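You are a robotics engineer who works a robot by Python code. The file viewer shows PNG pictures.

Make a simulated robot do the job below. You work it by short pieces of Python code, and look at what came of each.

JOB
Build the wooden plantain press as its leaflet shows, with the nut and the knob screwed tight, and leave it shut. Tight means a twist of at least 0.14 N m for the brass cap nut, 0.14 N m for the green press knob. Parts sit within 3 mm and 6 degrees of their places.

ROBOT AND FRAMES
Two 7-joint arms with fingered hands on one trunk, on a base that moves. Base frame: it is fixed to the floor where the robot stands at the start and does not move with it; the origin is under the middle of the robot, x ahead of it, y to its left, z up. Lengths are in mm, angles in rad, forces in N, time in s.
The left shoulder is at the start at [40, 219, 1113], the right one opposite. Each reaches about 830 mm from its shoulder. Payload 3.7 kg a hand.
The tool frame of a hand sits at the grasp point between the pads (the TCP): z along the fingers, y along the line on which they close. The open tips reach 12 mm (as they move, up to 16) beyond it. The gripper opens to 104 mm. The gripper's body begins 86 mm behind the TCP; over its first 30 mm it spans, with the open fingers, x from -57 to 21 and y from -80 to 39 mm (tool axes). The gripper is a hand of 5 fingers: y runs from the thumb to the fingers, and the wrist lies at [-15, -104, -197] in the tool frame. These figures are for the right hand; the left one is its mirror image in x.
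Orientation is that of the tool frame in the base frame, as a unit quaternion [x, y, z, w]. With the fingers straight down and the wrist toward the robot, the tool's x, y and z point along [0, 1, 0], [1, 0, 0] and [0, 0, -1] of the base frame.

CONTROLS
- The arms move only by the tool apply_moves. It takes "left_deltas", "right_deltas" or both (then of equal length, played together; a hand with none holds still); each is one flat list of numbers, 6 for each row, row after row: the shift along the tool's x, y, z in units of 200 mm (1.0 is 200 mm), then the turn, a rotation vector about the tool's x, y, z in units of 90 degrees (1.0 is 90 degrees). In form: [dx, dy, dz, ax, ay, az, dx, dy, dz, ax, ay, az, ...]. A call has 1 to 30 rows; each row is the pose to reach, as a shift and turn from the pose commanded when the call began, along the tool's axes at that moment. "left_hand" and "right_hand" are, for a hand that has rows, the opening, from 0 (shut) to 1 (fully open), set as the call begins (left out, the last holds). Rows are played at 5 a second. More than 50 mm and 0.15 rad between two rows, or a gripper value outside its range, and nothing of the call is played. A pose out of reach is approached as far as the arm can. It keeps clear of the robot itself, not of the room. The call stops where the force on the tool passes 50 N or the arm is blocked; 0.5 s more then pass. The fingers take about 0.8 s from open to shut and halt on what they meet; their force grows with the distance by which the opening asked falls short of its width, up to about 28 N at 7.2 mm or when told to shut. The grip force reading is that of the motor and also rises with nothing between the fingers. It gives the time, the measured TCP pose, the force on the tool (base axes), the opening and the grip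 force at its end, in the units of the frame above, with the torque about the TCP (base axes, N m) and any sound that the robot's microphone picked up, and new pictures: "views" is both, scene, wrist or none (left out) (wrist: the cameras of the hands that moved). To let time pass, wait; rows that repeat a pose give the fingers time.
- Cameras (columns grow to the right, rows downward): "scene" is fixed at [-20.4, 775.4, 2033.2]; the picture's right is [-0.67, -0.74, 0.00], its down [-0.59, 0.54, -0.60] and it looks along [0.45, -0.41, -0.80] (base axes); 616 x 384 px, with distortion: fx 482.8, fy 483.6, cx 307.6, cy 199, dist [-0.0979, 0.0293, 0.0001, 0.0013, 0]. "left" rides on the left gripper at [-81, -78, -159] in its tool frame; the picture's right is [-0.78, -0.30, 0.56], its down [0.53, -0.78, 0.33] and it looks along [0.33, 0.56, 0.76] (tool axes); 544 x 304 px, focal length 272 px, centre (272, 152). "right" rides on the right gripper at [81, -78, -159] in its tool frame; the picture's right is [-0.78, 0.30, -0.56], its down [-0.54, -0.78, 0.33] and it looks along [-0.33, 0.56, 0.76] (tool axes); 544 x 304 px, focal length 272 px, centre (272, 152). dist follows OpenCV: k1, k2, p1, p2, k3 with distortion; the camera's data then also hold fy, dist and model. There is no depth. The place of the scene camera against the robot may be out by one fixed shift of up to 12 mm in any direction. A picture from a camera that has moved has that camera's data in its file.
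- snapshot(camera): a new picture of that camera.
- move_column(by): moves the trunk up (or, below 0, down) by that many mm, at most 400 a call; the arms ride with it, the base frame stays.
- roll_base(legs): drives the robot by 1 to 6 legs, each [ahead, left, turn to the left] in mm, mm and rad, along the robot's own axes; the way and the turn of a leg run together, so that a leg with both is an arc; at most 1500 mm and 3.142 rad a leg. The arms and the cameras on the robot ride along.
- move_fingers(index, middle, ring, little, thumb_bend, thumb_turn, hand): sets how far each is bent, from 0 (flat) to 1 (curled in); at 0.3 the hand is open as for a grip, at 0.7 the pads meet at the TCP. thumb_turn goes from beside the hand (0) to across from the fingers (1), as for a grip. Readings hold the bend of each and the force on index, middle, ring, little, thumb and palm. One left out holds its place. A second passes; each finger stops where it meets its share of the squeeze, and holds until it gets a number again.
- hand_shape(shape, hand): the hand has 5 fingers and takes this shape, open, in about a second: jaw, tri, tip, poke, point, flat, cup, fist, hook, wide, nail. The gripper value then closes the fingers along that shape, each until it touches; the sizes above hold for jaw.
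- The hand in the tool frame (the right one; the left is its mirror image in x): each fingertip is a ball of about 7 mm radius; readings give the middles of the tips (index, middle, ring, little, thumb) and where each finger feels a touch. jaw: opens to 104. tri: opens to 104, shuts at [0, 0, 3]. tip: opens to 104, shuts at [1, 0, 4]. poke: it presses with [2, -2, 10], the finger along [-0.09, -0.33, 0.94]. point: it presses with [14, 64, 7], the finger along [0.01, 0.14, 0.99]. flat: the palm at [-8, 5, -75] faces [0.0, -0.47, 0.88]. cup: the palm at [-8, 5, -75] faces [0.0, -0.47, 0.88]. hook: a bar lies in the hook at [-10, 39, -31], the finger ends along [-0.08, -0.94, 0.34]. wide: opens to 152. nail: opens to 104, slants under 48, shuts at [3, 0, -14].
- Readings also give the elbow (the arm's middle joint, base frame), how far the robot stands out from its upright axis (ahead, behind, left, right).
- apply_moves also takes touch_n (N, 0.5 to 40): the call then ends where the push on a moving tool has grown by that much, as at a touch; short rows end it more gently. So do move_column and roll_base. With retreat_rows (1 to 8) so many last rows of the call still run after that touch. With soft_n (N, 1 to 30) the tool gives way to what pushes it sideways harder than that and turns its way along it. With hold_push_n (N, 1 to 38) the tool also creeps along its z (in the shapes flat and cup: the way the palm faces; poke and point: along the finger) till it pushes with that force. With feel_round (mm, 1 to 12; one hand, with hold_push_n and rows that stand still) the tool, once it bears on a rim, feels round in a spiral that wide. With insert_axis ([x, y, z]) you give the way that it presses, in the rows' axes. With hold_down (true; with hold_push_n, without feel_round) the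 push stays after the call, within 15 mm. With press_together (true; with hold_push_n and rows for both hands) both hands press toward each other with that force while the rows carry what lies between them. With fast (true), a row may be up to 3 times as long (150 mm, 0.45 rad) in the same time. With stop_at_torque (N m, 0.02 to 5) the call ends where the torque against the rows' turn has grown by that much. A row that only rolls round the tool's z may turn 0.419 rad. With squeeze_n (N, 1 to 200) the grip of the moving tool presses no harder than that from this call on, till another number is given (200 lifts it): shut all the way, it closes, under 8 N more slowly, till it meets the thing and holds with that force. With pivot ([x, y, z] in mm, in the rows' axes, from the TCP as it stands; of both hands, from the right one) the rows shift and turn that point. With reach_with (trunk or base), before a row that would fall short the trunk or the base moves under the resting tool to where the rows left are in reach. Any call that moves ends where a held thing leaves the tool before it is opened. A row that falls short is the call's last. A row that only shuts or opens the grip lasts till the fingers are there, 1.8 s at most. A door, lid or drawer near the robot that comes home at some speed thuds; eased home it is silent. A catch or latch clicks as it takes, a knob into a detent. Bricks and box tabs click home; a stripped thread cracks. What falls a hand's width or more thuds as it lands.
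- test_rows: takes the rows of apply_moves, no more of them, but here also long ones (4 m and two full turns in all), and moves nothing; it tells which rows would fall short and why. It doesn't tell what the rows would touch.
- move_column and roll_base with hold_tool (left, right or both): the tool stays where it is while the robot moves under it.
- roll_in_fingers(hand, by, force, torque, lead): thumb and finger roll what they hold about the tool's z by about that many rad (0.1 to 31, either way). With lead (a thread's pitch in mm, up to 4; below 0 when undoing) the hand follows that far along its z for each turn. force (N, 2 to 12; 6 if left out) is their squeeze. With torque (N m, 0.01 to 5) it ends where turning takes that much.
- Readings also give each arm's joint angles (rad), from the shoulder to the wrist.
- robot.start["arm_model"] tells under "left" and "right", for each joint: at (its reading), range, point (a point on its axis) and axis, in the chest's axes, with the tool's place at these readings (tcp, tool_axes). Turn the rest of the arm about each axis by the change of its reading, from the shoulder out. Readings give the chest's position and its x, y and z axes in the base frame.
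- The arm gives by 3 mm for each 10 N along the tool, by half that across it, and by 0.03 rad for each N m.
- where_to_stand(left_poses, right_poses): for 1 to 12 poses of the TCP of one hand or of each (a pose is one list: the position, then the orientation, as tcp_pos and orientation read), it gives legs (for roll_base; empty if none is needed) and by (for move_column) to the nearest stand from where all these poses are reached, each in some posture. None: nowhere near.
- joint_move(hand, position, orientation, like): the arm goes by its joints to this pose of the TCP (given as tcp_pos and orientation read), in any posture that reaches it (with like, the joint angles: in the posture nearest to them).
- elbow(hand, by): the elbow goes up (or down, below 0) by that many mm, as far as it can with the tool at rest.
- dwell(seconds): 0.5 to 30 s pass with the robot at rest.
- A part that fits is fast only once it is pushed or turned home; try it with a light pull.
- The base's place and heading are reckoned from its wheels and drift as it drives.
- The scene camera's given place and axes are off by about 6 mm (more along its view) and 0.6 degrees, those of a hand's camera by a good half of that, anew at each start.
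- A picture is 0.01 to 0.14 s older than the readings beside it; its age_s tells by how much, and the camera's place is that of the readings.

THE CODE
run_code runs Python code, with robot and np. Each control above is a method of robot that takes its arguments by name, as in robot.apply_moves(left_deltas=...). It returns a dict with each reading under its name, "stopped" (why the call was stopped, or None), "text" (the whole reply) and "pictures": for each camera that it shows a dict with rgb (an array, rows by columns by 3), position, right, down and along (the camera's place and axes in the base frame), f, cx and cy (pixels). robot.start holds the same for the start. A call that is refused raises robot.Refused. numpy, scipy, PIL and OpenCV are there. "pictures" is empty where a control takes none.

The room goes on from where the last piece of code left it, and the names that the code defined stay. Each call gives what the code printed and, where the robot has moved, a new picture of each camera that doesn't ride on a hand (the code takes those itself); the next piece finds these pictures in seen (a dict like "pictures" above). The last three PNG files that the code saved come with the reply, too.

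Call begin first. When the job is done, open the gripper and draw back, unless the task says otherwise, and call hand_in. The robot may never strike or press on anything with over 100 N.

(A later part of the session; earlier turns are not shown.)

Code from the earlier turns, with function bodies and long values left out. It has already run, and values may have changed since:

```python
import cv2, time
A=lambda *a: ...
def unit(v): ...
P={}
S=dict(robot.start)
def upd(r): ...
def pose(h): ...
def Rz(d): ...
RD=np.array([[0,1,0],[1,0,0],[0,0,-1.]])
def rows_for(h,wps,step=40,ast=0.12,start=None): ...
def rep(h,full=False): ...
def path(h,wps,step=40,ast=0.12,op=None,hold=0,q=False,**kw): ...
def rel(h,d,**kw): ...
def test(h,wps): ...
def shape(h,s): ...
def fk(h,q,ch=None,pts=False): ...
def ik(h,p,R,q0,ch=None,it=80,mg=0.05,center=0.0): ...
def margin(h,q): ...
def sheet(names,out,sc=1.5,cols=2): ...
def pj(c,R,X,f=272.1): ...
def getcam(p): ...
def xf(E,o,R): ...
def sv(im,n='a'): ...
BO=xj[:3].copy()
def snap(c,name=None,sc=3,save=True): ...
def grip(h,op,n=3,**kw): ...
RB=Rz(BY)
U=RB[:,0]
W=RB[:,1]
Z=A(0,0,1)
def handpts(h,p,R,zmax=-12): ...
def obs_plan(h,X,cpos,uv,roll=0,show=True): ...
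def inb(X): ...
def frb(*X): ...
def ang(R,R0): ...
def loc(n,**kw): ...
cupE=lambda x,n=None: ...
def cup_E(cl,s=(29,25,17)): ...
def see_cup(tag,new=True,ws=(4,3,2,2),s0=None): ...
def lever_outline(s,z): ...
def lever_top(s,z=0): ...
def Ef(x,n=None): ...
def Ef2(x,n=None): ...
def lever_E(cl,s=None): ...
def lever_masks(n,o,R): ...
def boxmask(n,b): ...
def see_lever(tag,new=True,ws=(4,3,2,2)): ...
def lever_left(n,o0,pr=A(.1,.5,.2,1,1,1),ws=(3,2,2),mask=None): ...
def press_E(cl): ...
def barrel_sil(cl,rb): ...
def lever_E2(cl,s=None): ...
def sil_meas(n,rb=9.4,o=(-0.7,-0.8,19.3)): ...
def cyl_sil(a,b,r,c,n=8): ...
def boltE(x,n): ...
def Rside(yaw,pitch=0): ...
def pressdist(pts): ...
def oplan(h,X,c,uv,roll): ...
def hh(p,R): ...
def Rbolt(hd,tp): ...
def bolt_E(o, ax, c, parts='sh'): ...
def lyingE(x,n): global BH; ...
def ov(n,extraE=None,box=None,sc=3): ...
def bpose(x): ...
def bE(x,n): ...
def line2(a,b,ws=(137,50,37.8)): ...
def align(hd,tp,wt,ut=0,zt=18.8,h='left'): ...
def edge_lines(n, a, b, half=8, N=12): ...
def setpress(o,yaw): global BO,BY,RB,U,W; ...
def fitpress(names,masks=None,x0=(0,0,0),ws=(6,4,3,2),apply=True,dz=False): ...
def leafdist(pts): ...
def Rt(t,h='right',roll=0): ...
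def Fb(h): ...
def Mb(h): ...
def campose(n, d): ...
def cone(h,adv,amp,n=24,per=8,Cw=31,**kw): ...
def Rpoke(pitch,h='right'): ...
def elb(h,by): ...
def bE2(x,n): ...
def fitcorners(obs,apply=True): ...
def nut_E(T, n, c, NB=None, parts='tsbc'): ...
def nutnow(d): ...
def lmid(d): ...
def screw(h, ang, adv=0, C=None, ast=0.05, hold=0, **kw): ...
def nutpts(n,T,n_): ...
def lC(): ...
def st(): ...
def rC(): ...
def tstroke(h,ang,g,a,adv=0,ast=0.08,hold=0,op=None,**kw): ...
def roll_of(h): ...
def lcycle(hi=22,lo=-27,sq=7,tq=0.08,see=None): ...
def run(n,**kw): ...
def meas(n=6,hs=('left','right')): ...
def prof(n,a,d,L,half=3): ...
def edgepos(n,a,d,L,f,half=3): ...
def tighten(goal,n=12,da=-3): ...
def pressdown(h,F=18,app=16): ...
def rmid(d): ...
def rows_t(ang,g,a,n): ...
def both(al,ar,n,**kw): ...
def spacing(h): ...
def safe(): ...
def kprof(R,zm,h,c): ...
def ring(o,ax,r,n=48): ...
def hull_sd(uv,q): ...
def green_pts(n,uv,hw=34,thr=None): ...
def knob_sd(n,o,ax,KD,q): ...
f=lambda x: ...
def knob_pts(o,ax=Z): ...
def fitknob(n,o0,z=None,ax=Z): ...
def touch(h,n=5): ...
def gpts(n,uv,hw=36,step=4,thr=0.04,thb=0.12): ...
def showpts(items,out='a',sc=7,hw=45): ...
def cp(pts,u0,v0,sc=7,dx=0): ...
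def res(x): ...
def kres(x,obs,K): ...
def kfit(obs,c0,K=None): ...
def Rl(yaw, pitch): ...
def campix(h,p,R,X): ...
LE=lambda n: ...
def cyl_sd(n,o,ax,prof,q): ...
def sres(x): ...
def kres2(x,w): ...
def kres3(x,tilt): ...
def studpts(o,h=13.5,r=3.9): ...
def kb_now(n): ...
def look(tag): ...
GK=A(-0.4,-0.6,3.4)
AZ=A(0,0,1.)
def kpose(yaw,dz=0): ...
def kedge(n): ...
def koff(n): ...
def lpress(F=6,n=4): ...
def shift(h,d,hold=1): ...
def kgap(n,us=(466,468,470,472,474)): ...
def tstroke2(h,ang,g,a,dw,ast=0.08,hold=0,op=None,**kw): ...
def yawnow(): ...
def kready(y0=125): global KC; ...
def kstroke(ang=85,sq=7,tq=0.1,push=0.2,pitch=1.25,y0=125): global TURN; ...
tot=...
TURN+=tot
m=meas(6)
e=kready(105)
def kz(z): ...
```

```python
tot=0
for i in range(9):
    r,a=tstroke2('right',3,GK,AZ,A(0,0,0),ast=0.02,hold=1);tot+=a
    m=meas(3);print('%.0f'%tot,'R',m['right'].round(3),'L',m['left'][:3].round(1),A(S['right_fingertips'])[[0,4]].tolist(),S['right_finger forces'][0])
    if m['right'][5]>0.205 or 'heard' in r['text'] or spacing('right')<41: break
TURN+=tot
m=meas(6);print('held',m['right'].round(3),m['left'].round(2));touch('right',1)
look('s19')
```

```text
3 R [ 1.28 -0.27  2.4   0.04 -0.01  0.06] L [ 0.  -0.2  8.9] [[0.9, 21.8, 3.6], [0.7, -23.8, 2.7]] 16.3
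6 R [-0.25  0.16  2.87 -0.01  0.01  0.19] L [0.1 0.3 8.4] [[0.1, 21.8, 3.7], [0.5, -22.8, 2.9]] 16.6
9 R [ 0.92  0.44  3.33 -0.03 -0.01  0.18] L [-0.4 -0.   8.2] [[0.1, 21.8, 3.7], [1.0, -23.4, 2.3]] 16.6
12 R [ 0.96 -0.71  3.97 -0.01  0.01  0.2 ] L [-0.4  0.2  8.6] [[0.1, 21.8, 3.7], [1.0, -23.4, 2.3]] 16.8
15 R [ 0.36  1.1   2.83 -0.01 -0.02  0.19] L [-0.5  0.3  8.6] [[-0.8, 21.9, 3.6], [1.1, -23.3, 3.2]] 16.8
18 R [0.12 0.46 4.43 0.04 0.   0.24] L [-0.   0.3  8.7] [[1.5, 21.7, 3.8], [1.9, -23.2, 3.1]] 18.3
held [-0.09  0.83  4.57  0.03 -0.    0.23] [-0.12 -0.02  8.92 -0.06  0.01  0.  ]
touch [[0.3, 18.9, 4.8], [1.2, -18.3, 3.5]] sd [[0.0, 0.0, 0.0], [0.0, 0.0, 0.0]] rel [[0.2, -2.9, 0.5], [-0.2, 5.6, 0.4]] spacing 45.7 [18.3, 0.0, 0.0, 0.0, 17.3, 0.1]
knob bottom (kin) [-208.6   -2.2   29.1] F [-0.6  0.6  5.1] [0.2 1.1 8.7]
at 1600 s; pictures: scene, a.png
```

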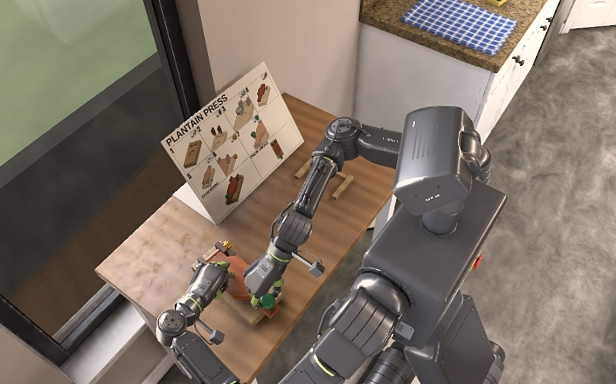

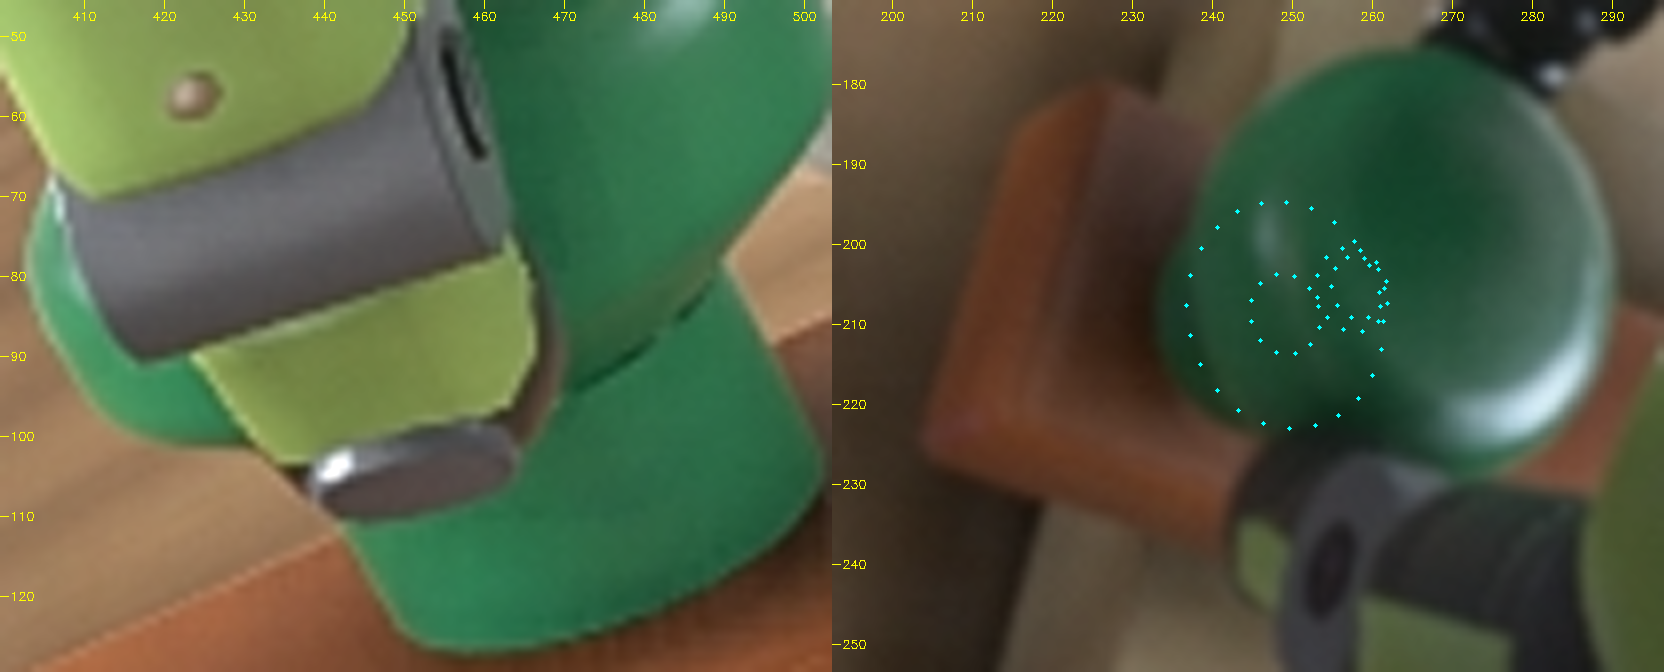

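```python
r=grip('right',0.55,n=4);st()
rel('right',Z*45,step=6,hold=1)
rel('left',Z*20+W*5,step=3,hold=1)
snap('left','f1l',save=False);snap('right','f1r',save=False)
sheet(['f1l','f1r'],'a',sc=2.5,cols=1)
```

```text
L F [0.3 0.7 8.7] M [-0.03  0.   -0.04] [-1.9, 3.1, 4.2] [-5.8, -2.8, -40.5] 8.5 
  R F [ 0.8 -0.9  0.5] M [-0.01 -0.01  0.01] [0.2, 35.6, 3.9] [1.3, -37.5, 3.1] 0.1
right t=1604 p=[433.2 528.5 991.2] F=[ 0.3 -0.4 -0.5] M=[ 0.   -0.03  0.  ] op=58.2 ff=0.2 [0.1, 0.0, 0.0, 0.1, 0.1, 0.0] stop=None
left t=1606 p=[555.  558.9 939.5] F=[-0.3  0.3 -0.2] M=[ 0.02 -0.01 -0.02] op=0.0 ff=0.0 [0.0, 0.0, 0.1, 0.0, 0.0, 0.0] stop=None
at 1606 s; pictures: scene, a.png
```

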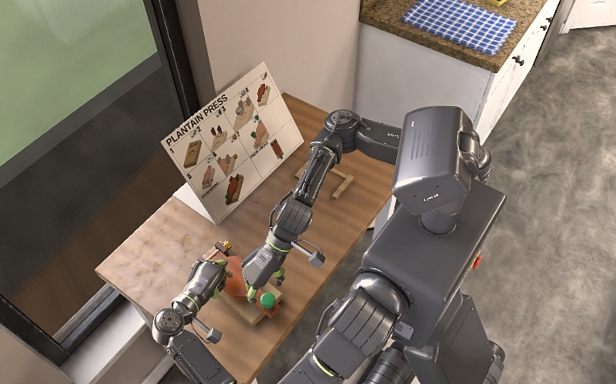

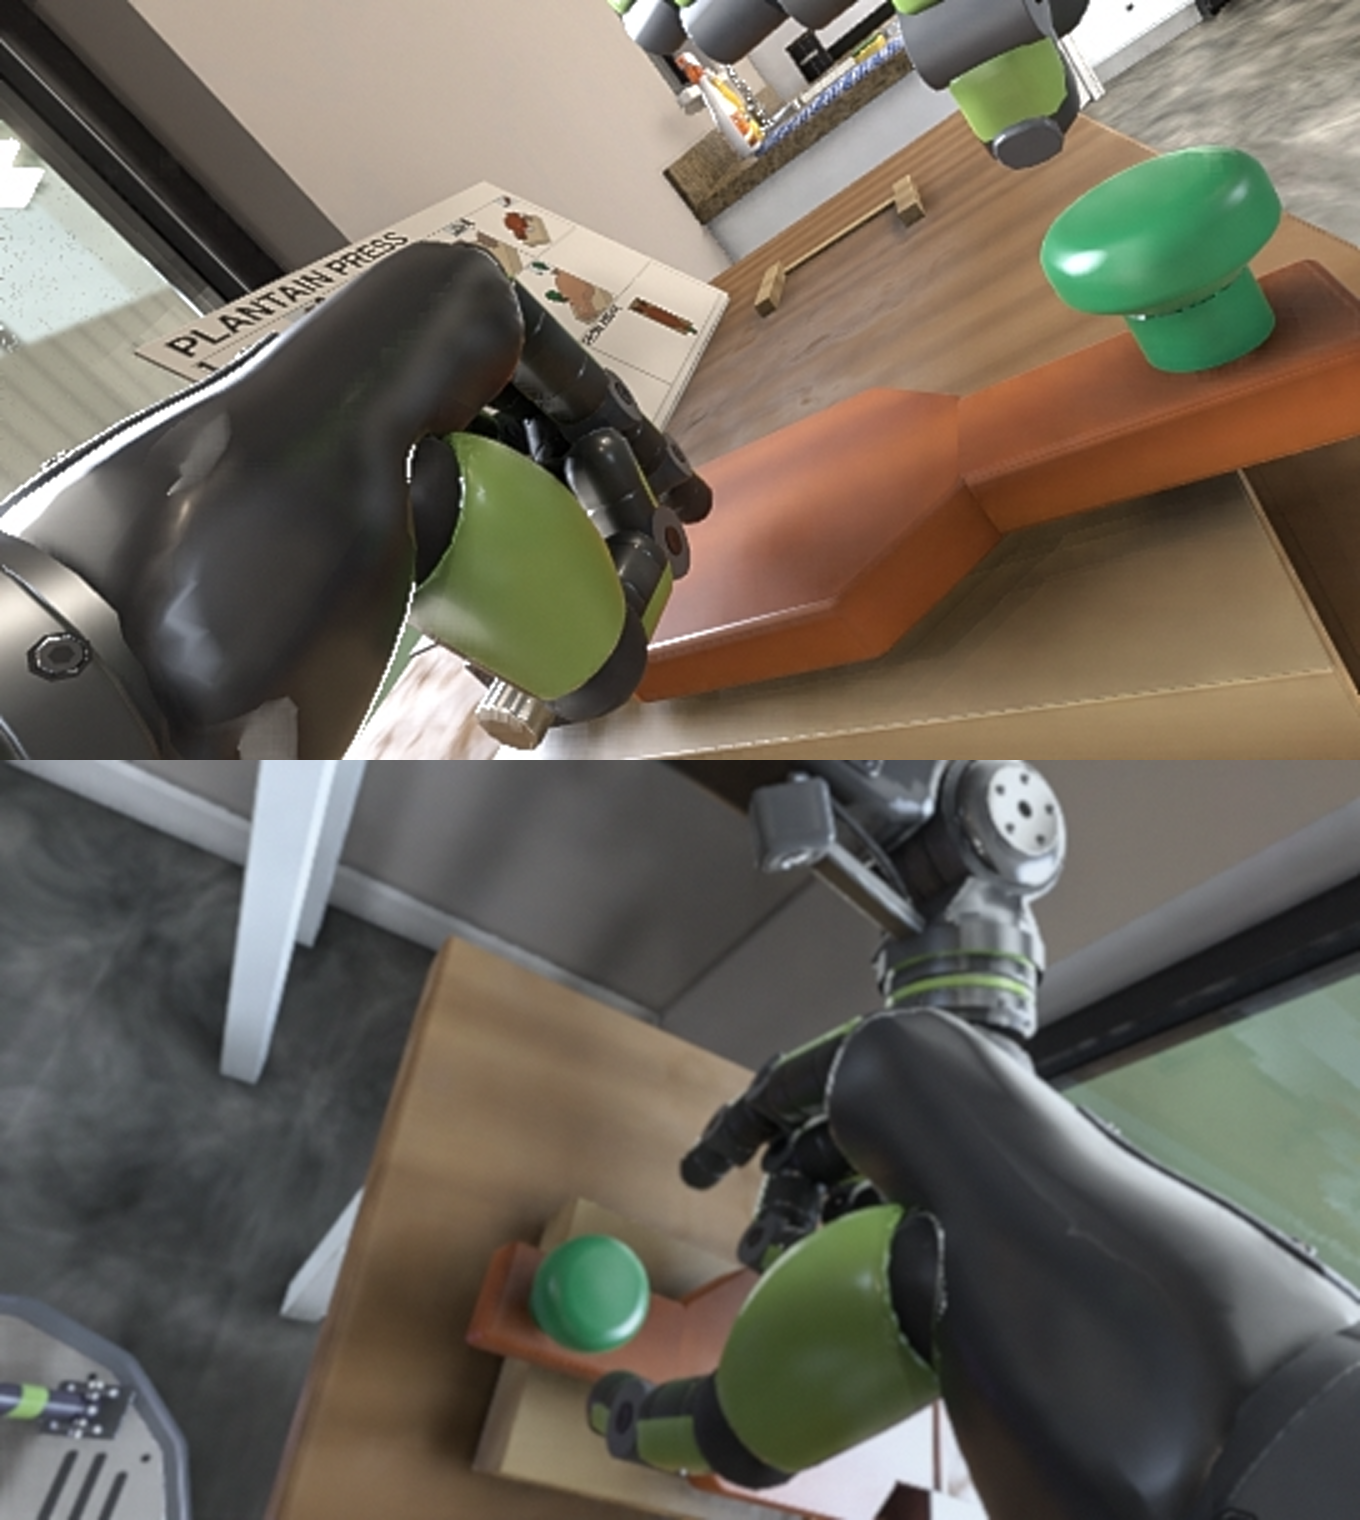

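```python
print('left');LP=[]
for X,c,uv,roll in [((-60,30,8),(-120,230,40),(430,200),0),((-60,30,8),(-120,230,40),(430,200),-25),((-60,30,8),(-140,215,35),(400,230),-25),((-40,30,8),(-110,230,50),(380,250),-25),((-40,30,8),(-110,230,50),(380,250),20)]:
    LP.append(oplan('left',X,c,uv,roll))
print('right');RP=[]
for X,c,uv,roll in [((-50,-30,8),(-170,-220,50),(130,210),0),((-50,-30,8),(-170,-220,50),(130,210),25),((-50,-30,8),(-190,-200,60),(160,250),25),((-50,-30,8),(-190,-200,60),(160,250),0)]:
    RP.append(oplan('right',X,c,uv,roll))
```

```text
left
  chk [650. 655. 894.] e 0.029 q [ 0.94  0.47  0.36  0.08  1.63 -1.78 -1.62] m 0.05 elb [ 372.  692. 1070.] wr [553. 867. 919.]
     tcp [19. 99.  4.] wrist [-67. 304. -19.] leaf 205 press 0
  chk [635. 656. 855.] e 0.000 q [ 0.67  0.39  0.41  0.31  1.66 -1.61 -1.08] m 0.28 elb [ 334.  663. 1004.] wr [507. 839. 846.]
     tcp [  5. 101. -35.] wrist [-102.  297.  -43.] leaf 206 press 0
  chk [631. 643. 875.] e 0.000 q [ 0.48  0.3   0.47  0.63  1.83 -1.56 -0.93] m 0.44 elb [301. 628. 962.] wr [491. 812. 834.]
     tcp [ -1.  88. -14.] wrist [-121.  272.  -55.] leaf 205 press 0
  chk [648. 646. 895.] e 0.001 q [ 0.78  0.39  0.51  0.13  1.65 -1.7  -1.12] m 0.10 elb [ 356.  668. 1027.] wr [526. 827. 849.]
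     tcp [17. 89.  6.] wrist [-84. 283. -41.] leaf 200 press 0
  chk [639. 630. 949.] e 0.045 q [ 1.    0.42 -0.22  0.08  2.19 -1.96 -1.79] m 0.05 elb [ 396.  672. 1080.] wr [595. 835. 939.]
     tcp [ 6. 74. 59.] wrist [-27. 291.  16.] leaf 188 press 43
right
  chk [650. 433. 904.] e 0.000 q [ 0.16  0.2  -0.63  1.51 -0.11  0.28  0.95] m 0.60 elb [336.  31. 914.] wr [540. 239. 879.]
     tcp [  -5. -122.   14.] wrist [-135. -302.  -10.] leaf 67 press 0
  chk [638. 431. 868.] e 0.000 q [ 0.03  0.09 -0.55  1.49 -0.02  0.19  1.11] m 0.49 elb [292.  56. 905.] wr [506. 251. 855.]
     tcp [ -17. -123.  -22.] wrist [-167. -287.  -34.] leaf 49 press 0
  chk [631. 439. 898.] e 0.000 q [-0.05 -0.06 -0.46  1.51 -0.06  0.28  1.  ] m 0.35 elb [257.  94. 904.] wr [484. 275. 860.]
     tcp [ -23. -114.    9.] wrist [-187. -261.  -29.] leaf 72 press 0
  chk [633. 447. 929.] e 0.000 q [ 0.08  0.1  -0.57  1.56 -0.18  0.31  0.91] m 0.50 elb [308.  57. 907.] wr [518. 260. 886.]
     tcp [ -20. -106.   40.] wrist [-154. -279.   -3.] leaf 93 press 14
at 1606 s; pictures: none, as the robot has not moved
```

```python
import itertools
def search(h,X,cs,uvs,rolls,top=6):
    out=[]
    for c,uv,roll in itertools.product(cs,uvs,rolls):
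        p,R=obs_plan(h,frb(*X),frb(*c),uv,roll,show=False);hp=handpts(h,p,R,zmax=12)
        pd=pressdist(hp);ld=leafdist(hp);wz=inb(hp[-2])[2]
        if pd<25 or ld<80 or wz<45: continue
        d=A(c)-A(X);el=np.degrees(np.arctan2(d[2],np.hypot(d[0],d[1])))
        out.append((el+np.linalg.norm(d)/25,c,uv,roll,p,R,pd,ld,wz))
    out.sort(key=lambda o:o[0]);res=[]
    for o in out[:60]:
        q,e=ik(h,o[4],o[5],S[h+'_joint angles'],center=0.3)
        if e<2e-3 and margin(h,q)>0.2:
            el_=fk(h,q,None,True)[3][3]
            print(len(res),'%.1f'%o[0],o[1:4],'press %.0f leaf %.0f wz %.0f'%o[6:],'tcp',inb(o[4]).round(),'q',q.round(2),'elb',el_.round());res.append((o[4],o[5]))
            if len(res)>=top: break
    return res
cs=[(u,w,z) for u in (-210,-170,-130) for w in (170,200,230) for z in (45,60,75)]
LP=search('left',(-60,30,5),cs,[(420,200),(400,250),(460,230)],(0,15,30,45,60))
cs=[(u,-w,z) for u in (-250,-210,-170) for w in (150,180,210,240) for z in (45,60,75)]
RP=search('right',(-50,-30,5),cs,[(124,200),(144,250),(84,230)],(0,-15,-30,-45,-60))
```

```text
0 19.2 ((-170, 230, 45), (420, 200), 45) press 55 leaf 223 wz 57 tcp [-22. 108.  72.] q [ 0.47  0.44  0.32  0.94  2.02 -1.76 -1.78] elb [285. 664. 975.]
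1 19.2 ((-170, 230, 45), (420, 200), 60) press 63 leaf 228 wz 82 tcp [-35.  97.  88.] q [ 0.43  0.47  0.27  1.07  2.08 -1.79 -1.95] elb [272. 669. 974.]
2 19.2 ((-170, 230, 45), (460, 230), 45) press 73 leaf 240 wz 50 tcp [-21. 115.  94.] q [ 0.49  0.39  0.41  0.91  2.06 -1.8  -1.75] elb [294. 655. 974.]
3 19.2 ((-210, 200, 45), (420, 200), 45) press 54 leaf 238 wz 57 tcp [-38. 113.  72.] q [ 0.24  0.36  0.45  1.28  2.02 -1.54 -1.7 ] elb [231. 634. 940.]
4 19.2 ((-210, 200, 45), (420, 200), 60) press 62 leaf 241 wz 82 tcp [-50.  99.  88.] q [ 0.21  0.4   0.41  1.38  2.04 -1.57 -1.88] elb [221. 641. 942.]
5 19.2 ((-210, 200, 45), (400, 250), 45) press 47 leaf 236 wz 53 tcp [-55.  90.  85.] q [ 0.27  0.37  0.41  1.24  2.11 -1.66 -1.69] elb [239. 635. 943.]
0 19.2 ((-210, -210, 45), (124, 200), -45) press 55 leaf 114 wz 56 tcp [ -38. -123.   73.] q [ 0.1   0.26 -0.63  1.82 -0.83  0.17  0.92] elb [324.   9. 915.]
1 19.2 ((-210, -210, 45), (124, 200), -60) press 70 leaf 133 wz 81 tcp [ -49. -109.   89.] q [ 0.24  0.37 -0.8   1.88 -0.92  0.07  0.89] elb [366. -14. 932.]
2 19.2 ((-210, -210, 45), (144, 250), -45) press 57 leaf 125 wz 52 tcp [ -55. -100.   86.] q [ 0.19  0.29 -0.72  1.76 -0.53  0.31  0.72] elb [351.   6. 922.]
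3 19.2 ((-210, -210, 45), (144, 250), -60) press 53 leaf 142 wz 79 tcp [-68. -85.  94.] q [ 0.33  0.39 -0.87  1.82 -0.61  0.21  0.68] elb [390. -12. 941.]
4 19.2 ((-210, -210, 45), (84, 230), -45) press 74 leaf 124 wz 49 tcp [ -39. -131.   94.] q [ 0.02  0.16 -0.51  1.81 -0.73  0.33  0.75] elb [295.  33. 907.]
5 19.2 ((-210, -210, 45), (84, 230), -60) press 74 leaf 145 wz 74 tcp [ -54. -114.  111.] q [ 0.11  0.25 -0.62  1.87 -0.87  0.28  0.74] elb [325.  13. 914.]
at 1606 s; pictures: none, as the robot has not moved
```

```python
wr=[(A(505,380,990),Rz(85)@RD)]
r=test('right',wr)
if 'every row' in r['text']: path('right',wr,step=25)
p,R=pose('left');wl=[(frb(-75,45,80),R),LP[1]]
print([round(pressdist(handpts('left',a,b,zmax=12))) for a,b in rows_for('left',wl,step=20)])
r=test('left',wl)
if 'every row' in r['text']:
    path('left',wl,step=15,ast=0.08,hold=1,touch_n=6);rep('left',True)
    snap('left','f2l',save=False);sv(cv2.resize(P['f2l']['rgb'],None,fx=3,fy=3,interpolation=cv2.INTER_CUBIC))
```

```text
every row is in reach
right fingertips at the last pose, as now bent (base frame): [[508.0, 416.0, 986.0], [513.0, 376.0, 1037.0], [529.0, 371.0, 1046.0], [541.0, 369.0, 1052.0], [500.0, 344.0, 987.0]]
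right t=1608 p=[505.  377.8 989.2] F=[ 0.7 -0.3 -0.2] M=[ 0.03 -0.01  0.02] op=58.2 ff=0.0 [0.0, 0.0, 0.0, 0.0, 0.1, 0.1] stop=None
[4, 18, 32, 36, 42, 47, 53, 58, 63]
every row is in reach
left fingertips at the last pose, as now bent (base frame): [[595.0, 643.0, 976.0], [575.0, 685.0, 998.0], [583.0, 700.0, 1005.0], [588.0, 711.0, 1011.0], [567.0, 674.0, 989.0]]
left t=1613 p=[596.6 647.8 979.6] F=[ 0.  -0.2  0. ] M=[-0.02  0.    0.  ] op=0.0 ff=0.0 [0.0, 0.0, 0.0, 0.0, 0.1, 0.1] stop=None
left t=1613 p=[596.6 647.8 979.6] F=[ 0.  -0.2  0. ] M=[-0.02  0.    0.  ] op=0.0 ff=0.0 [0.0, 0.0, 0.0, 0.0, 0.1, 0.1] stop=None
  R cols [[0.772, 0.444, 0.454], [-0.159, -0.558, 0.815], [0.615, -0.701, -0.36]] 
  q [0.407, 0.595, 0.044, 1.075, 2.293, -1.665, -2.032] elb [254.1, 698.7, 991.4] 
  tips [[-2.5, 0.0, 2.3], [9.6, -3.0, -46.9], [25.3, -6.2, -54.7], [37.5, -9.4, -61.8], [-5.8, -2.8, -40.5]]
at 1613 s; pictures: scene, a.png
```

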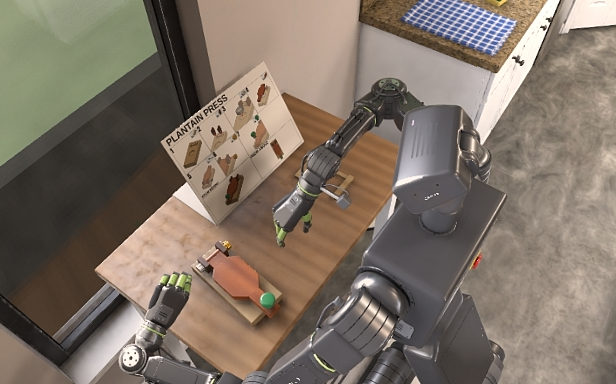

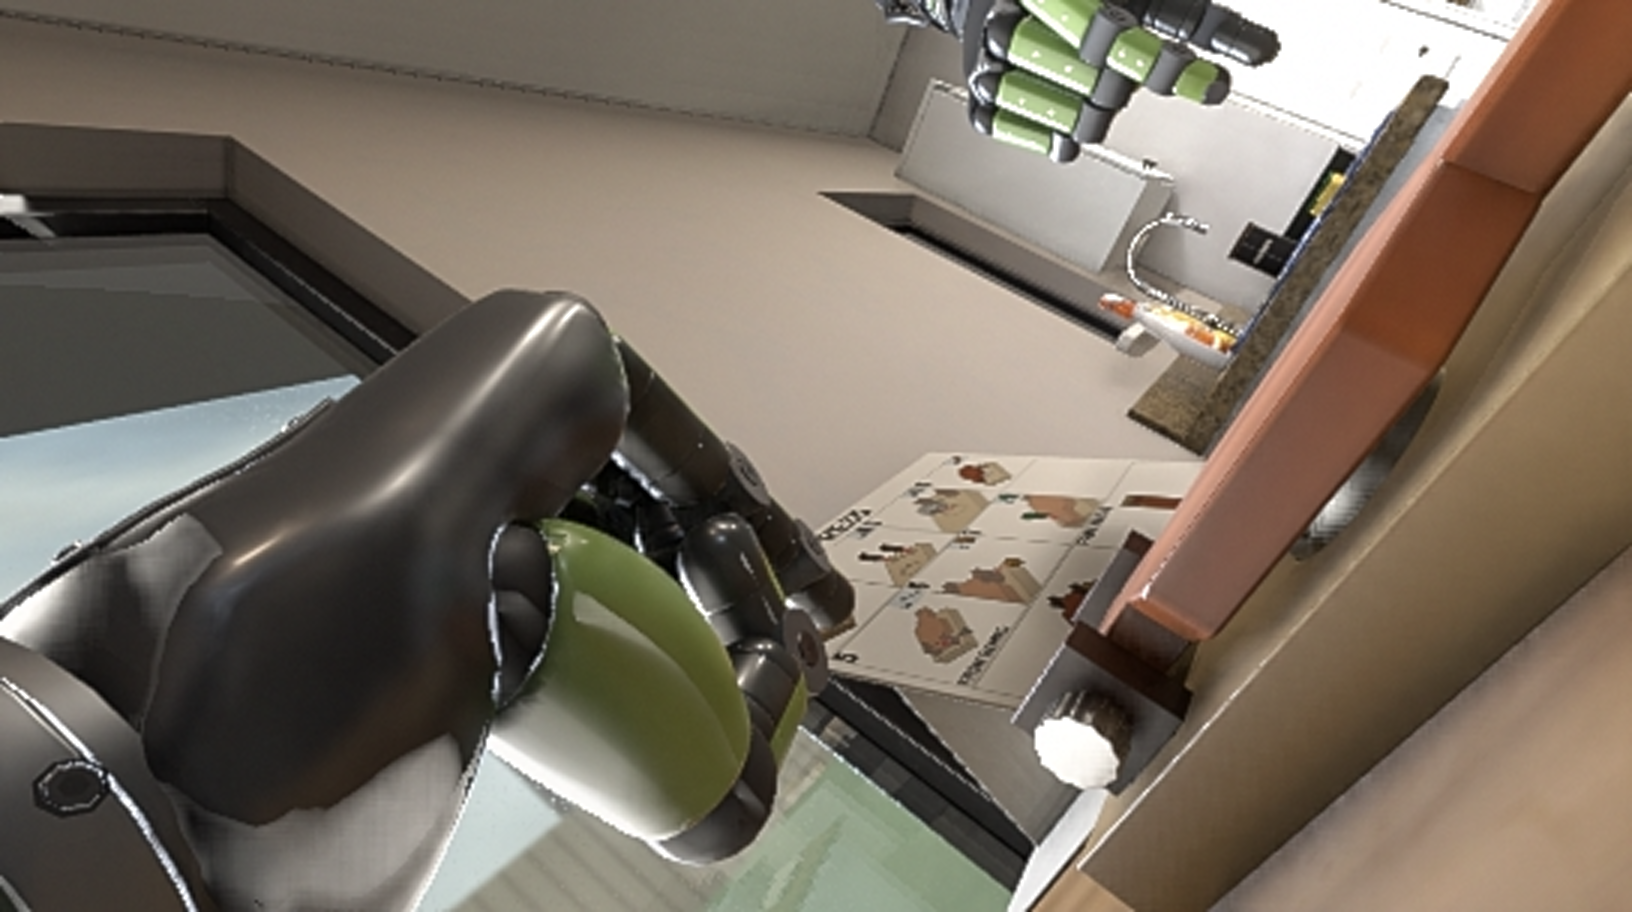

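```python
def upright(n,X,hw=110,hh=55,sc=7,gain=1.5,E=None):
    c,R=getcam(n);d=unit(A(X)-c);dn=unit(-Z+d*d[2]);Rv=np.stack([np.cross(dn,d),dn,d],1)
    uu,vv=np.meshgrid((np.arange(2*hw*sc)-hw*sc)/sc/272,(np.arange(2*hh*sc)-hh*sc)/sc/272)
    D=np.stack([uu,vv,np.ones_like(uu)],-1)@Rv.T@R
    im=cv2.remap(P[n]['rgb'],(272+272.1*D[...,0]/D[...,2]).astype(np.float32),(152+272.1*D[...,1]/D[...,2]).astype(np.float32),cv2.INTER_CUBIC)
    im=np.ascontiguousarray((255*(im/255.)**(1/gain)).astype(np.uint8))
    if E is not None:
        q=(E[:,:3]-c)@Rv
        for x,y in zip(q[:,0]/q[:,2]*272*sc+hw*sc,q[:,1]/q[:,2]*272*sc+hh*sc): cv2.circle(im,(int(x),int(y)),2,(0,255,255),-1)
    return im
c=pj(*getcam('f2l'),frb(-60,30,5));print(c)
def mF(uv): return (uv[:,0]>330)
d=loc('f2l',mask=mF,ws=(8,5,3,2))
E=np.vstack([xf(press_E(inb(getcam('f2l')[0])),BO,RB)[:,:3],LE('f2l')[:,:3],ring(frb(-90.5,0,0),Z,29.5,40)])
sv(np.vstack([upright('f2l',frb(-70,30,8)),upright('f2l',frb(-70,30,8),E=E)]))
```

```text
[[419.39 196.43]]
locate f2l [-1.71 -1.96 -1.49 -1.67  0.26 -1.05] med 0.34 inl 88/139 origin shift [ 1.5  -1.87 -0.8 ]
at 1613 s; pictures: a.png
```

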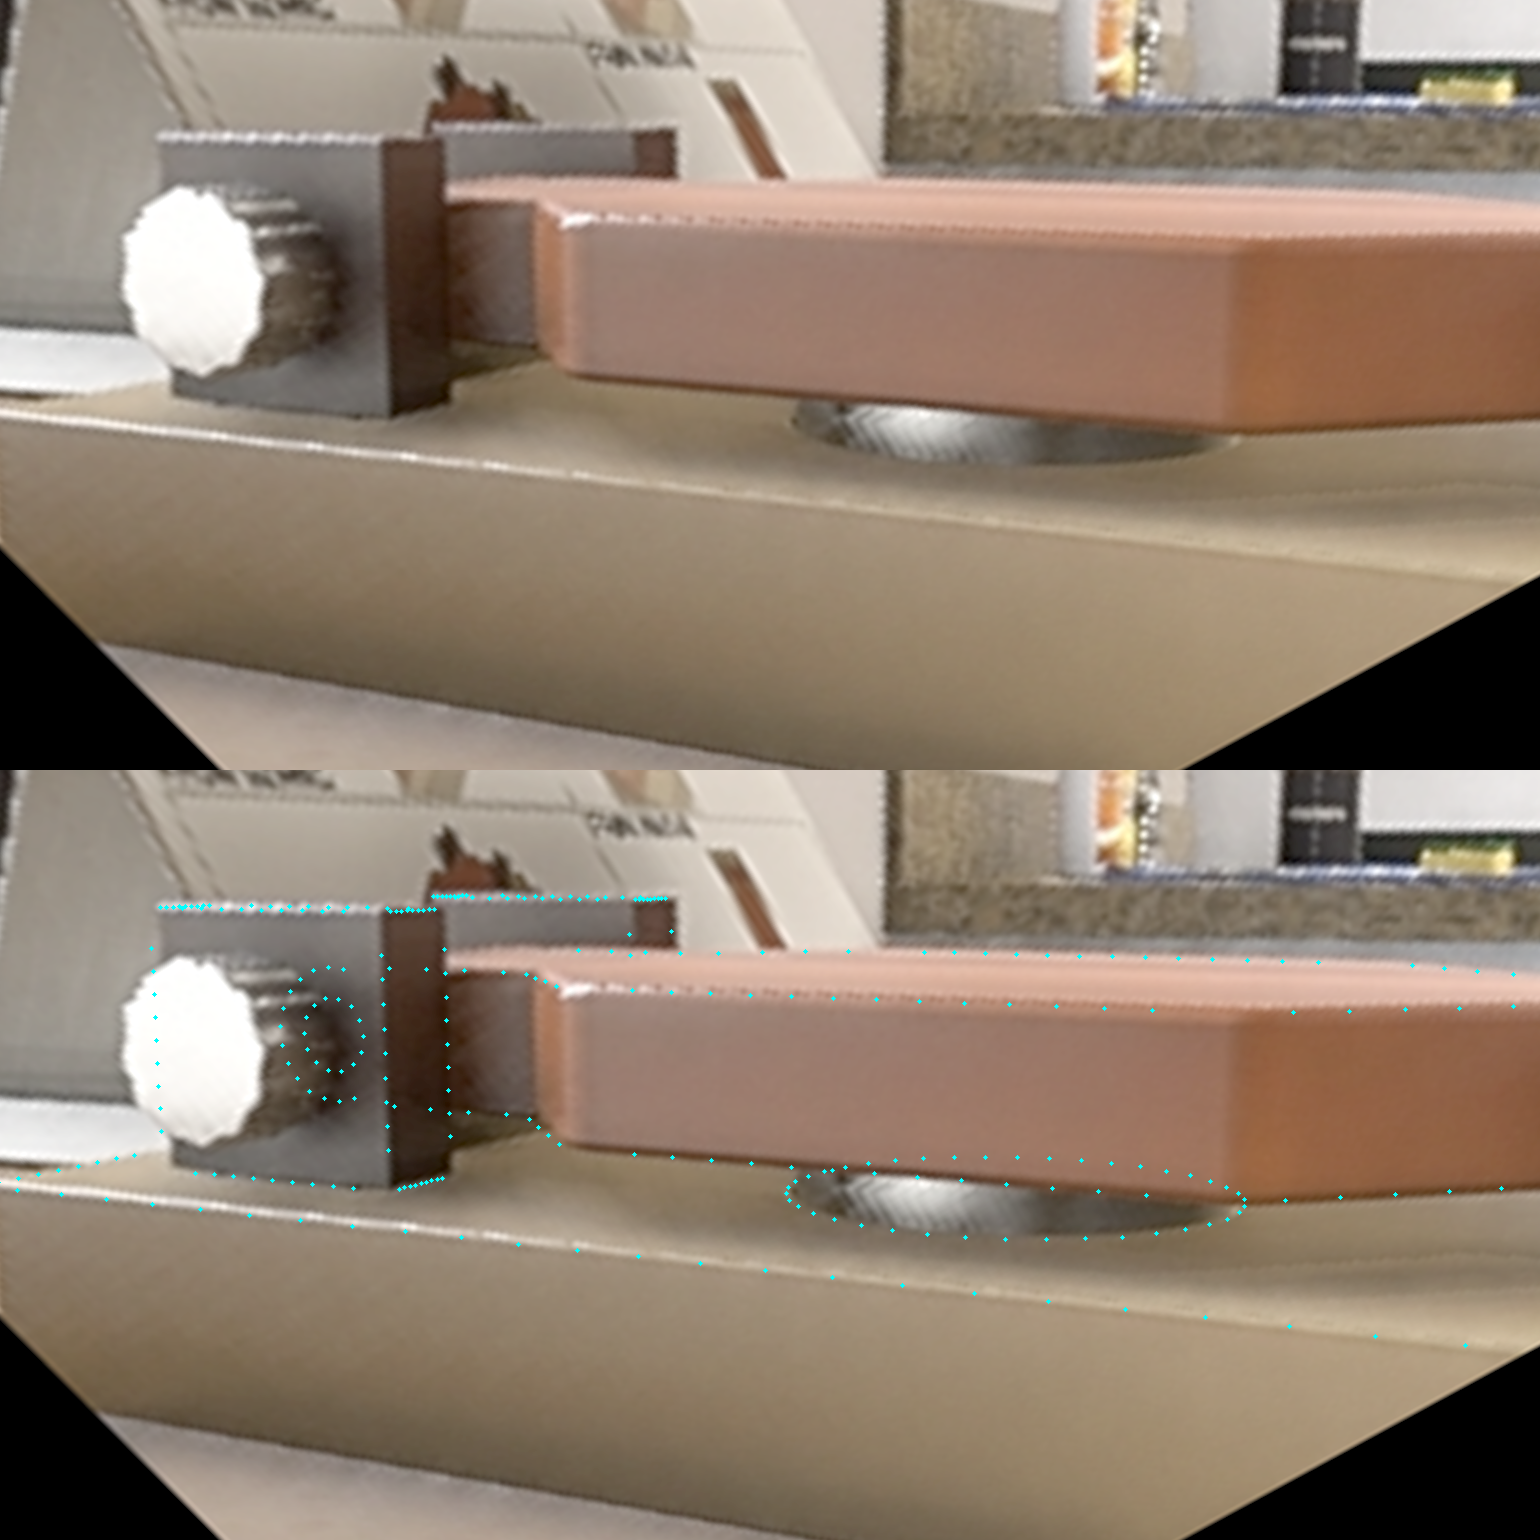

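```python
cs=[(u,-w,z) for u in (-210,-180,-150) for w in (130,160,190) for z in (110,130)]
RP=search('right',(-20,-40,15),cs,[(124,200),(144,250),(84,230),(100,150)],(-30,-45,-60,-75),top=14)
rep('right',True)
```

```text
0 31.8 ((-210, -190, 110), (124, 200), -30) press 69 leaf 123 wz 106 tcp [ -22. -147.   81.] q [ 0.26  0.41 -0.87  2.   -0.69 -0.47  1.14] elb [372. -24. 939.]
1 31.8 ((-210, -190, 110), (124, 200), -45) press 86 leaf 131 wz 129 tcp [ -24. -133.  100.] q [ 0.42  0.47 -0.99  2.03 -0.55 -0.5   0.9 ] elb [415. -31. 962.]
2 31.8 ((-210, -190, 110), (124, 200), -60) press 93 leaf 142 wz 153 tcp [ -30. -116.  115.] q [ 0.58  0.49 -1.11  2.05 -0.39 -0.53  0.65] elb [452. -29. 987.]
3 31.8 ((-210, -190, 110), (124, 200), -75) press 91 leaf 156 wz 175 tcp [-39. -97. 126.] q [ 0.73  0.49 -1.22  2.07 -0.23 -0.58  0.38] elb [ 483.  -19. 1011.]
4 31.8 ((-210, -190, 110), (144, 250), -30) press 77 leaf 125 wz 98 tcp [ -28. -122.   99.] q [ 0.2   0.32 -0.76  1.94 -0.62 -0.2   1.04] elb [353.  -0. 926.]
5 31.8 ((-210, -190, 110), (144, 250), -45) press 76 leaf 133 wz 123 tcp [ -34. -106.  111.] q [ 0.39  0.42 -0.93  1.96 -0.47 -0.27  0.84] elb [408. -18. 953.]
6 31.8 ((-210, -190, 110), (144, 250), -60) press 74 leaf 144 wz 148 tcp [-44. -88. 119.] q [ 0.59  0.47 -1.1   1.99 -0.28 -0.33  0.59] elb [455. -22. 986.]
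7 31.8 ((-210, -190, 110), (144, 250), -75) press 72 leaf 157 wz 171 tcp [-56. -71. 122.] q [ 0.77  0.47 -1.25  2.   -0.07 -0.4   0.31] elb [ 491.  -14. 1017.]
8 31.8 ((-210, -190, 110), (84, 230), -30) press 87 leaf 128 wz 100 tcp [ -18. -156.  102.] q [ 0.17  0.35 -0.79  2.   -0.96 -0.4   1.3 ] elb [346. -13. 927.]
9 31.8 ((-210, -190, 110), (84, 230), -45) press 105 leaf 139 wz 123 tcp [ -22. -138.  122.] q [ 0.32  0.42 -0.9   2.03 -0.78 -0.4   1.03] elb [389. -24. 946.]
10 31.8 ((-210, -190, 110), (84, 230), -60) press 103 leaf 152 wz 147 tcp [ -32. -116.  138.] q [ 0.49  0.47 -1.04  2.05 -0.6  -0.43  0.76] elb [433. -28. 972.]
11 31.8 ((-210, -190, 110), (84, 230), -75) press 101 leaf 168 wz 169 tcp [-45. -93. 148.] q [ 0.67  0.49 -1.18  2.07 -0.4  -0.46  0.48] elb [ 471.  -23. 1000.]
12 31.8 ((-210, -190, 110), (100, 150), -30) press 60 leaf 119 wz 115 tcp [ -20. -175.   68.] q [ 0.3   0.47 -0.96  2.07 -0.65 -0.72  1.11] elb [385. -37. 949.]
13 31.8 ((-210, -190, 110), (100, 150), -45) press 80 leaf 135 wz 138 tcp [ -18. -163.   93.] q [ 0.44  0.5  -1.04  2.09 -0.57 -0.73  0.89] elb [419. -38. 967.]
right t=1613 p=[503.9 379.  988.8] F=[ 0.5 -0.2 -0.1] M=[-0.02  0.02 -0.01] op=58.2 ff=0.0 [0.1, 0.1, 0.1, 0.1, 0.1, 0.1] stop=None
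  R cols [[-0.996, 0.086, -0.002], [0.086, 0.996, 0.0], [0.002, -0.0, -1.0]] 
  q [1.41, 0.541, -1.531, 2.164, 1.189, -1.005, 0.41] elb [563.9, -16.4, 1178.9] 
  tips [[0.2, 35.6, 3.9], [-8.9, -4.0, -47.0], [-25.0, -7.2, -54.6], [-36.4, -8.1, -61.5], [1.3, -37.5, 3.1]]
at 1613 s; pictures: none, as the robot has not moved
```

```python
p,R=RP[7];p=p-U*15
wr=[(p,R)]
print([(round(leafdist(handpts('right',a,b,12))),round(pressdist(handpts('right',a,b,12)))) for a,b in rows_for('right',wr,step=20)])
r=test('right',wr)
if 'every row' in r['text']:
    path('right',wr,step=15,ast=0.08,hold=1,touch_n=6);rep('right',True)
    snap('right','f3r',save=False)
    sv(cv2.resize(P['f3r']['rgb'],None,fx=2.5,fy=2.5,interpolation=cv2.INTER_CUBIC))
    sv(upright('f3r',frb(-20,-35,15),hw=80,hh=55,sc=8),'b')
```

```text
[(220, 101), (216, 95), (213, 91), (210, 90), (203, 90), (194, 88), (186, 84), (178, 81), (170, 72)]
every row is in reach
right fingertips at the last pose, as now bent (base frame): [[574.0, 508.0, 1033.0], [560.0, 444.0, 1040.0], [568.0, 432.0, 1053.0], [573.0, 425.0, 1062.0], [589.0, 452.0, 988.0]]
right t=1619 p=[ 579.6  476.6 1012.7] F=[ 0.4 -1.3 -0.1] M=[-0.03 -0.01 -0.02] op=58.2 ff=0.1 [0.0, 0.0, 0.0, 0.0, 0.0, 0.1] stop=None
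right t=1619 p=[ 579.6  476.6 1012.7] F=[ 0.4 -1.3 -0.1] M=[-0.03 -0.01 -0.02] op=58.2 ff=0.1 [0.0, 0.0, 0.0, 0.0, 0.0, 0.1] stop=None
  R cols [[-0.777, 0.245, -0.58], [-0.224, 0.754, 0.618], [0.588, 0.61, -0.531]] 
  q [0.815, 0.497, -1.323, 2.051, -0.192, -0.447, 0.469] elb [494.3, -18.2, 1027.3] 
  tips [[0.2, 35.6, 3.9], [-8.9, -4.0, -47.0], [-25.0, -7.2, -54.6], [-36.4, -8.1, -61.5], [0.0, -37.5, 3.3]]
at 1619 s; pictures: scene, a.png, b.png
```

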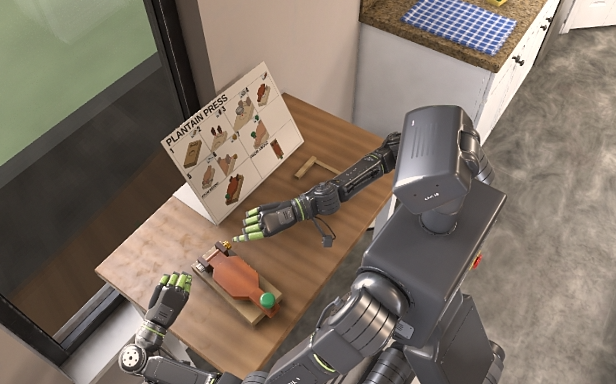

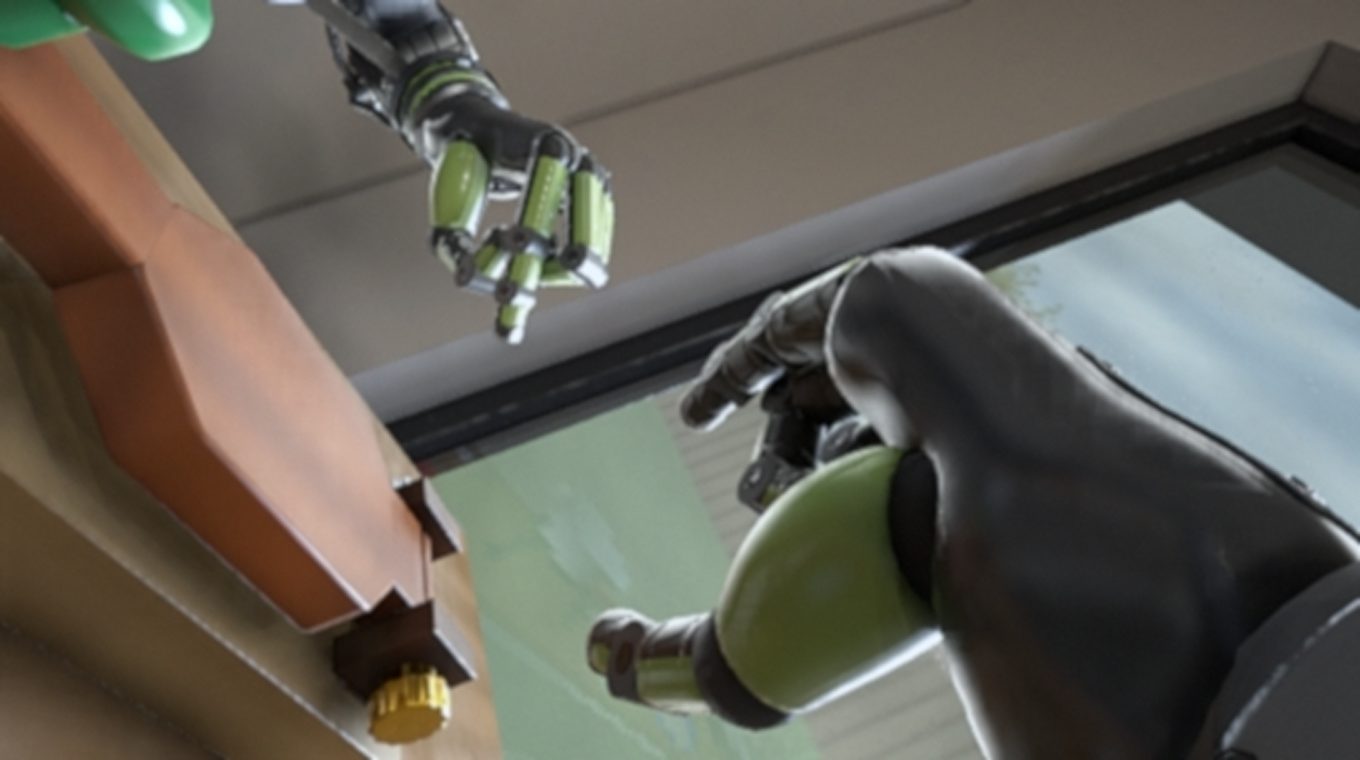

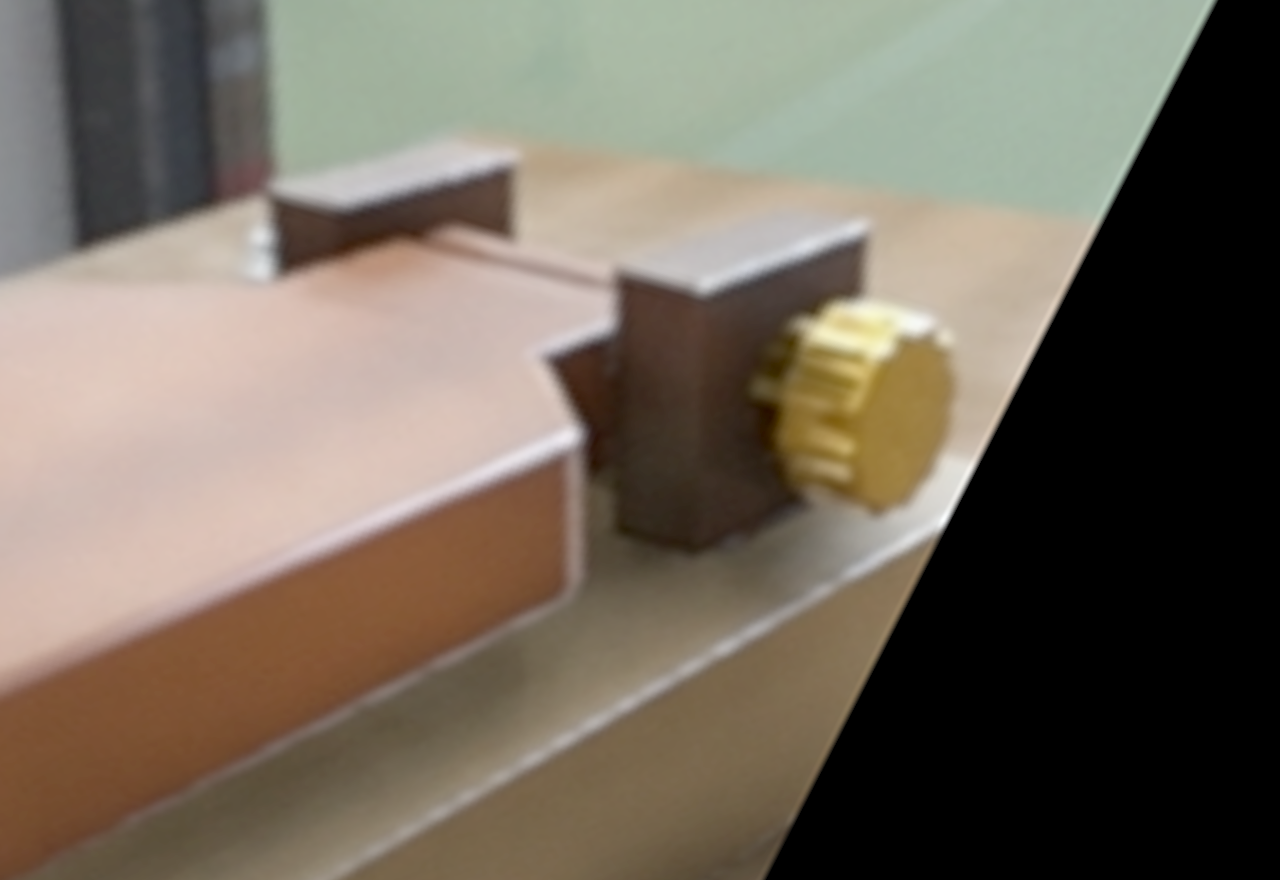

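```python
p,R=pose('right');wr=[(A(490,340,1040),R)]
pl,Rl_=pose('left');wl=[(pl+A(-90,50,70),Rl_)]
r1=test('right',wr);r2=test('left',wl)
if 'every row' in r1['text']: path('right',wr,step=20,touch_n=8)
if 'every row' in r2['text']: path('left',wl,step=20,touch_n=8)
for h in ('left','right'):
    hp=handpts(h,*pose(h),12);print(h,'leaf %.0f press %.0f'%(leafdist(hp),pressdist(hp)),S[h+'_elbow'])
```

```text
right hand would fall short: row 2 (row 2: joint 4 at its end (1 is at the shoulder); short by 22.0 mm and 0.0 rad; the last pose is in reach with the trunk moved by -300.0 mm; with reach_with the robot looks for a place from which the rows are in reach)
right fingertips at the last pose, as now bent (base frame): [[484.0, 371.0, 1060.0], [470.0, 308.0, 1067.0], [477.0, 296.0, 1079.0], [483.0, 289.0, 1089.0], [500.0, 316.0, 1015.0]]
every row is in reach
left fingertips at the last pose, as now bent (base frame): [[506.0, 693.0, 1047.0], [485.0, 735.0, 1068.0], [493.0, 750.0, 1075.0], [498.0, 762.0, 1081.0], [477.0, 724.0, 1059.0]]
left t=1624 p=[ 505.9  698.1 1048.4] F=[-0.1 -0.9  0.6] M=[-0.02  0.03 -0.04] op=0.0 ff=0.0 [0.0, 0.0, 0.1, 0.0, 0.0, 0.1] stop=None
left leaf 346 press 140 [173.5, 730.3, 1005.2]
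right leaf 169 press 73 [497.5, -21.5, 1029.9]
at 1624 s; pictures: scene
```

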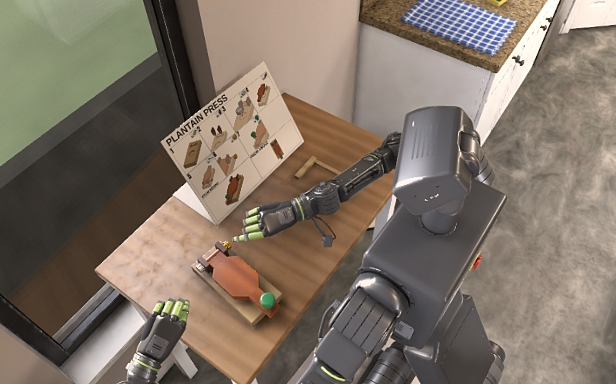

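```python
wr=[(A(510,340,1000),Rz(90)@RD)]
r1=test('right',wr)
if 'every row' in r1['text']:
    path('right',wr,step=20,ast=0.1,touch_n=8)
    shape('left','jaw');grip('left',1.0,n=3,squeeze_n=200)
    grip('right',1.0,n=4,squeeze_n=200)
for h in ('left','right'):
    hp=handpts(h,*pose(h),12);print(h,'leaf %.0f press %.0f'%(leafdist(hp),pressdist(hp)),S[h+'_elbow']);rep(h)
upd(robot.dwell(seconds=2))
snap('scene','fs',save=False)
sv(cv2.resize(P['fs']['rgb'][40:384,60:460],None,fx=3.2,fy=3.2,interpolation=cv2.INTER_CUBIC))
s0=robot.start['pictures']['scene']['rgb']
sv(np.hstack([cv2.resize(x[40:384,60:420],None,fx=2.2,fy=2.2,interpolation=cv2.INTER_CUBIC) for x in (s0,P['fs']['rgb'])]),'b')
```

```text
every row is in reach
right fingertips at the last pose, as now bent (base frame): [[510.0, 378.0, 996.0], [518.0, 338.0, 1047.0], [534.0, 335.0, 1056.0], [546.0, 334.0, 1062.0], [509.0, 305.0, 997.0]]
right t=1630 p=[508.3 341.6 999.9] F=[-0.3  0.7 -1. ] M=[ 0.01  0.01 -0.01] op=58.2 ff=0.0 [0.1, 0.0, 0.0, 0.1, 0.0, 0.0] stop=None
left leaf 346 press 140 [177.8, 730.1, 1008.1]
left t=1638 p=[ 506.1  697.8 1048.2] F=[ 0.  -0.3 -0.4] M=[-0.01  0.03  0.02] op=104.2 ff=0.1 [0.1, 0.0, 0.1, 0.1, 0.0, 0.1] stop=None
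right leaf 235 press 135 [554.6, -53.2, 1218.5]
right t=1638 p=[508.3 341.7 999.9] F=[ 0.  -0.2  0.3] M=[ 0.   -0.01  0.01] op=93.7 ff=0.1 [0.0, 0.0, 0.1, 0.0, 0.1, 0.0] stop=None
at 1640 s; pictures: scene, a.png, b.png
```

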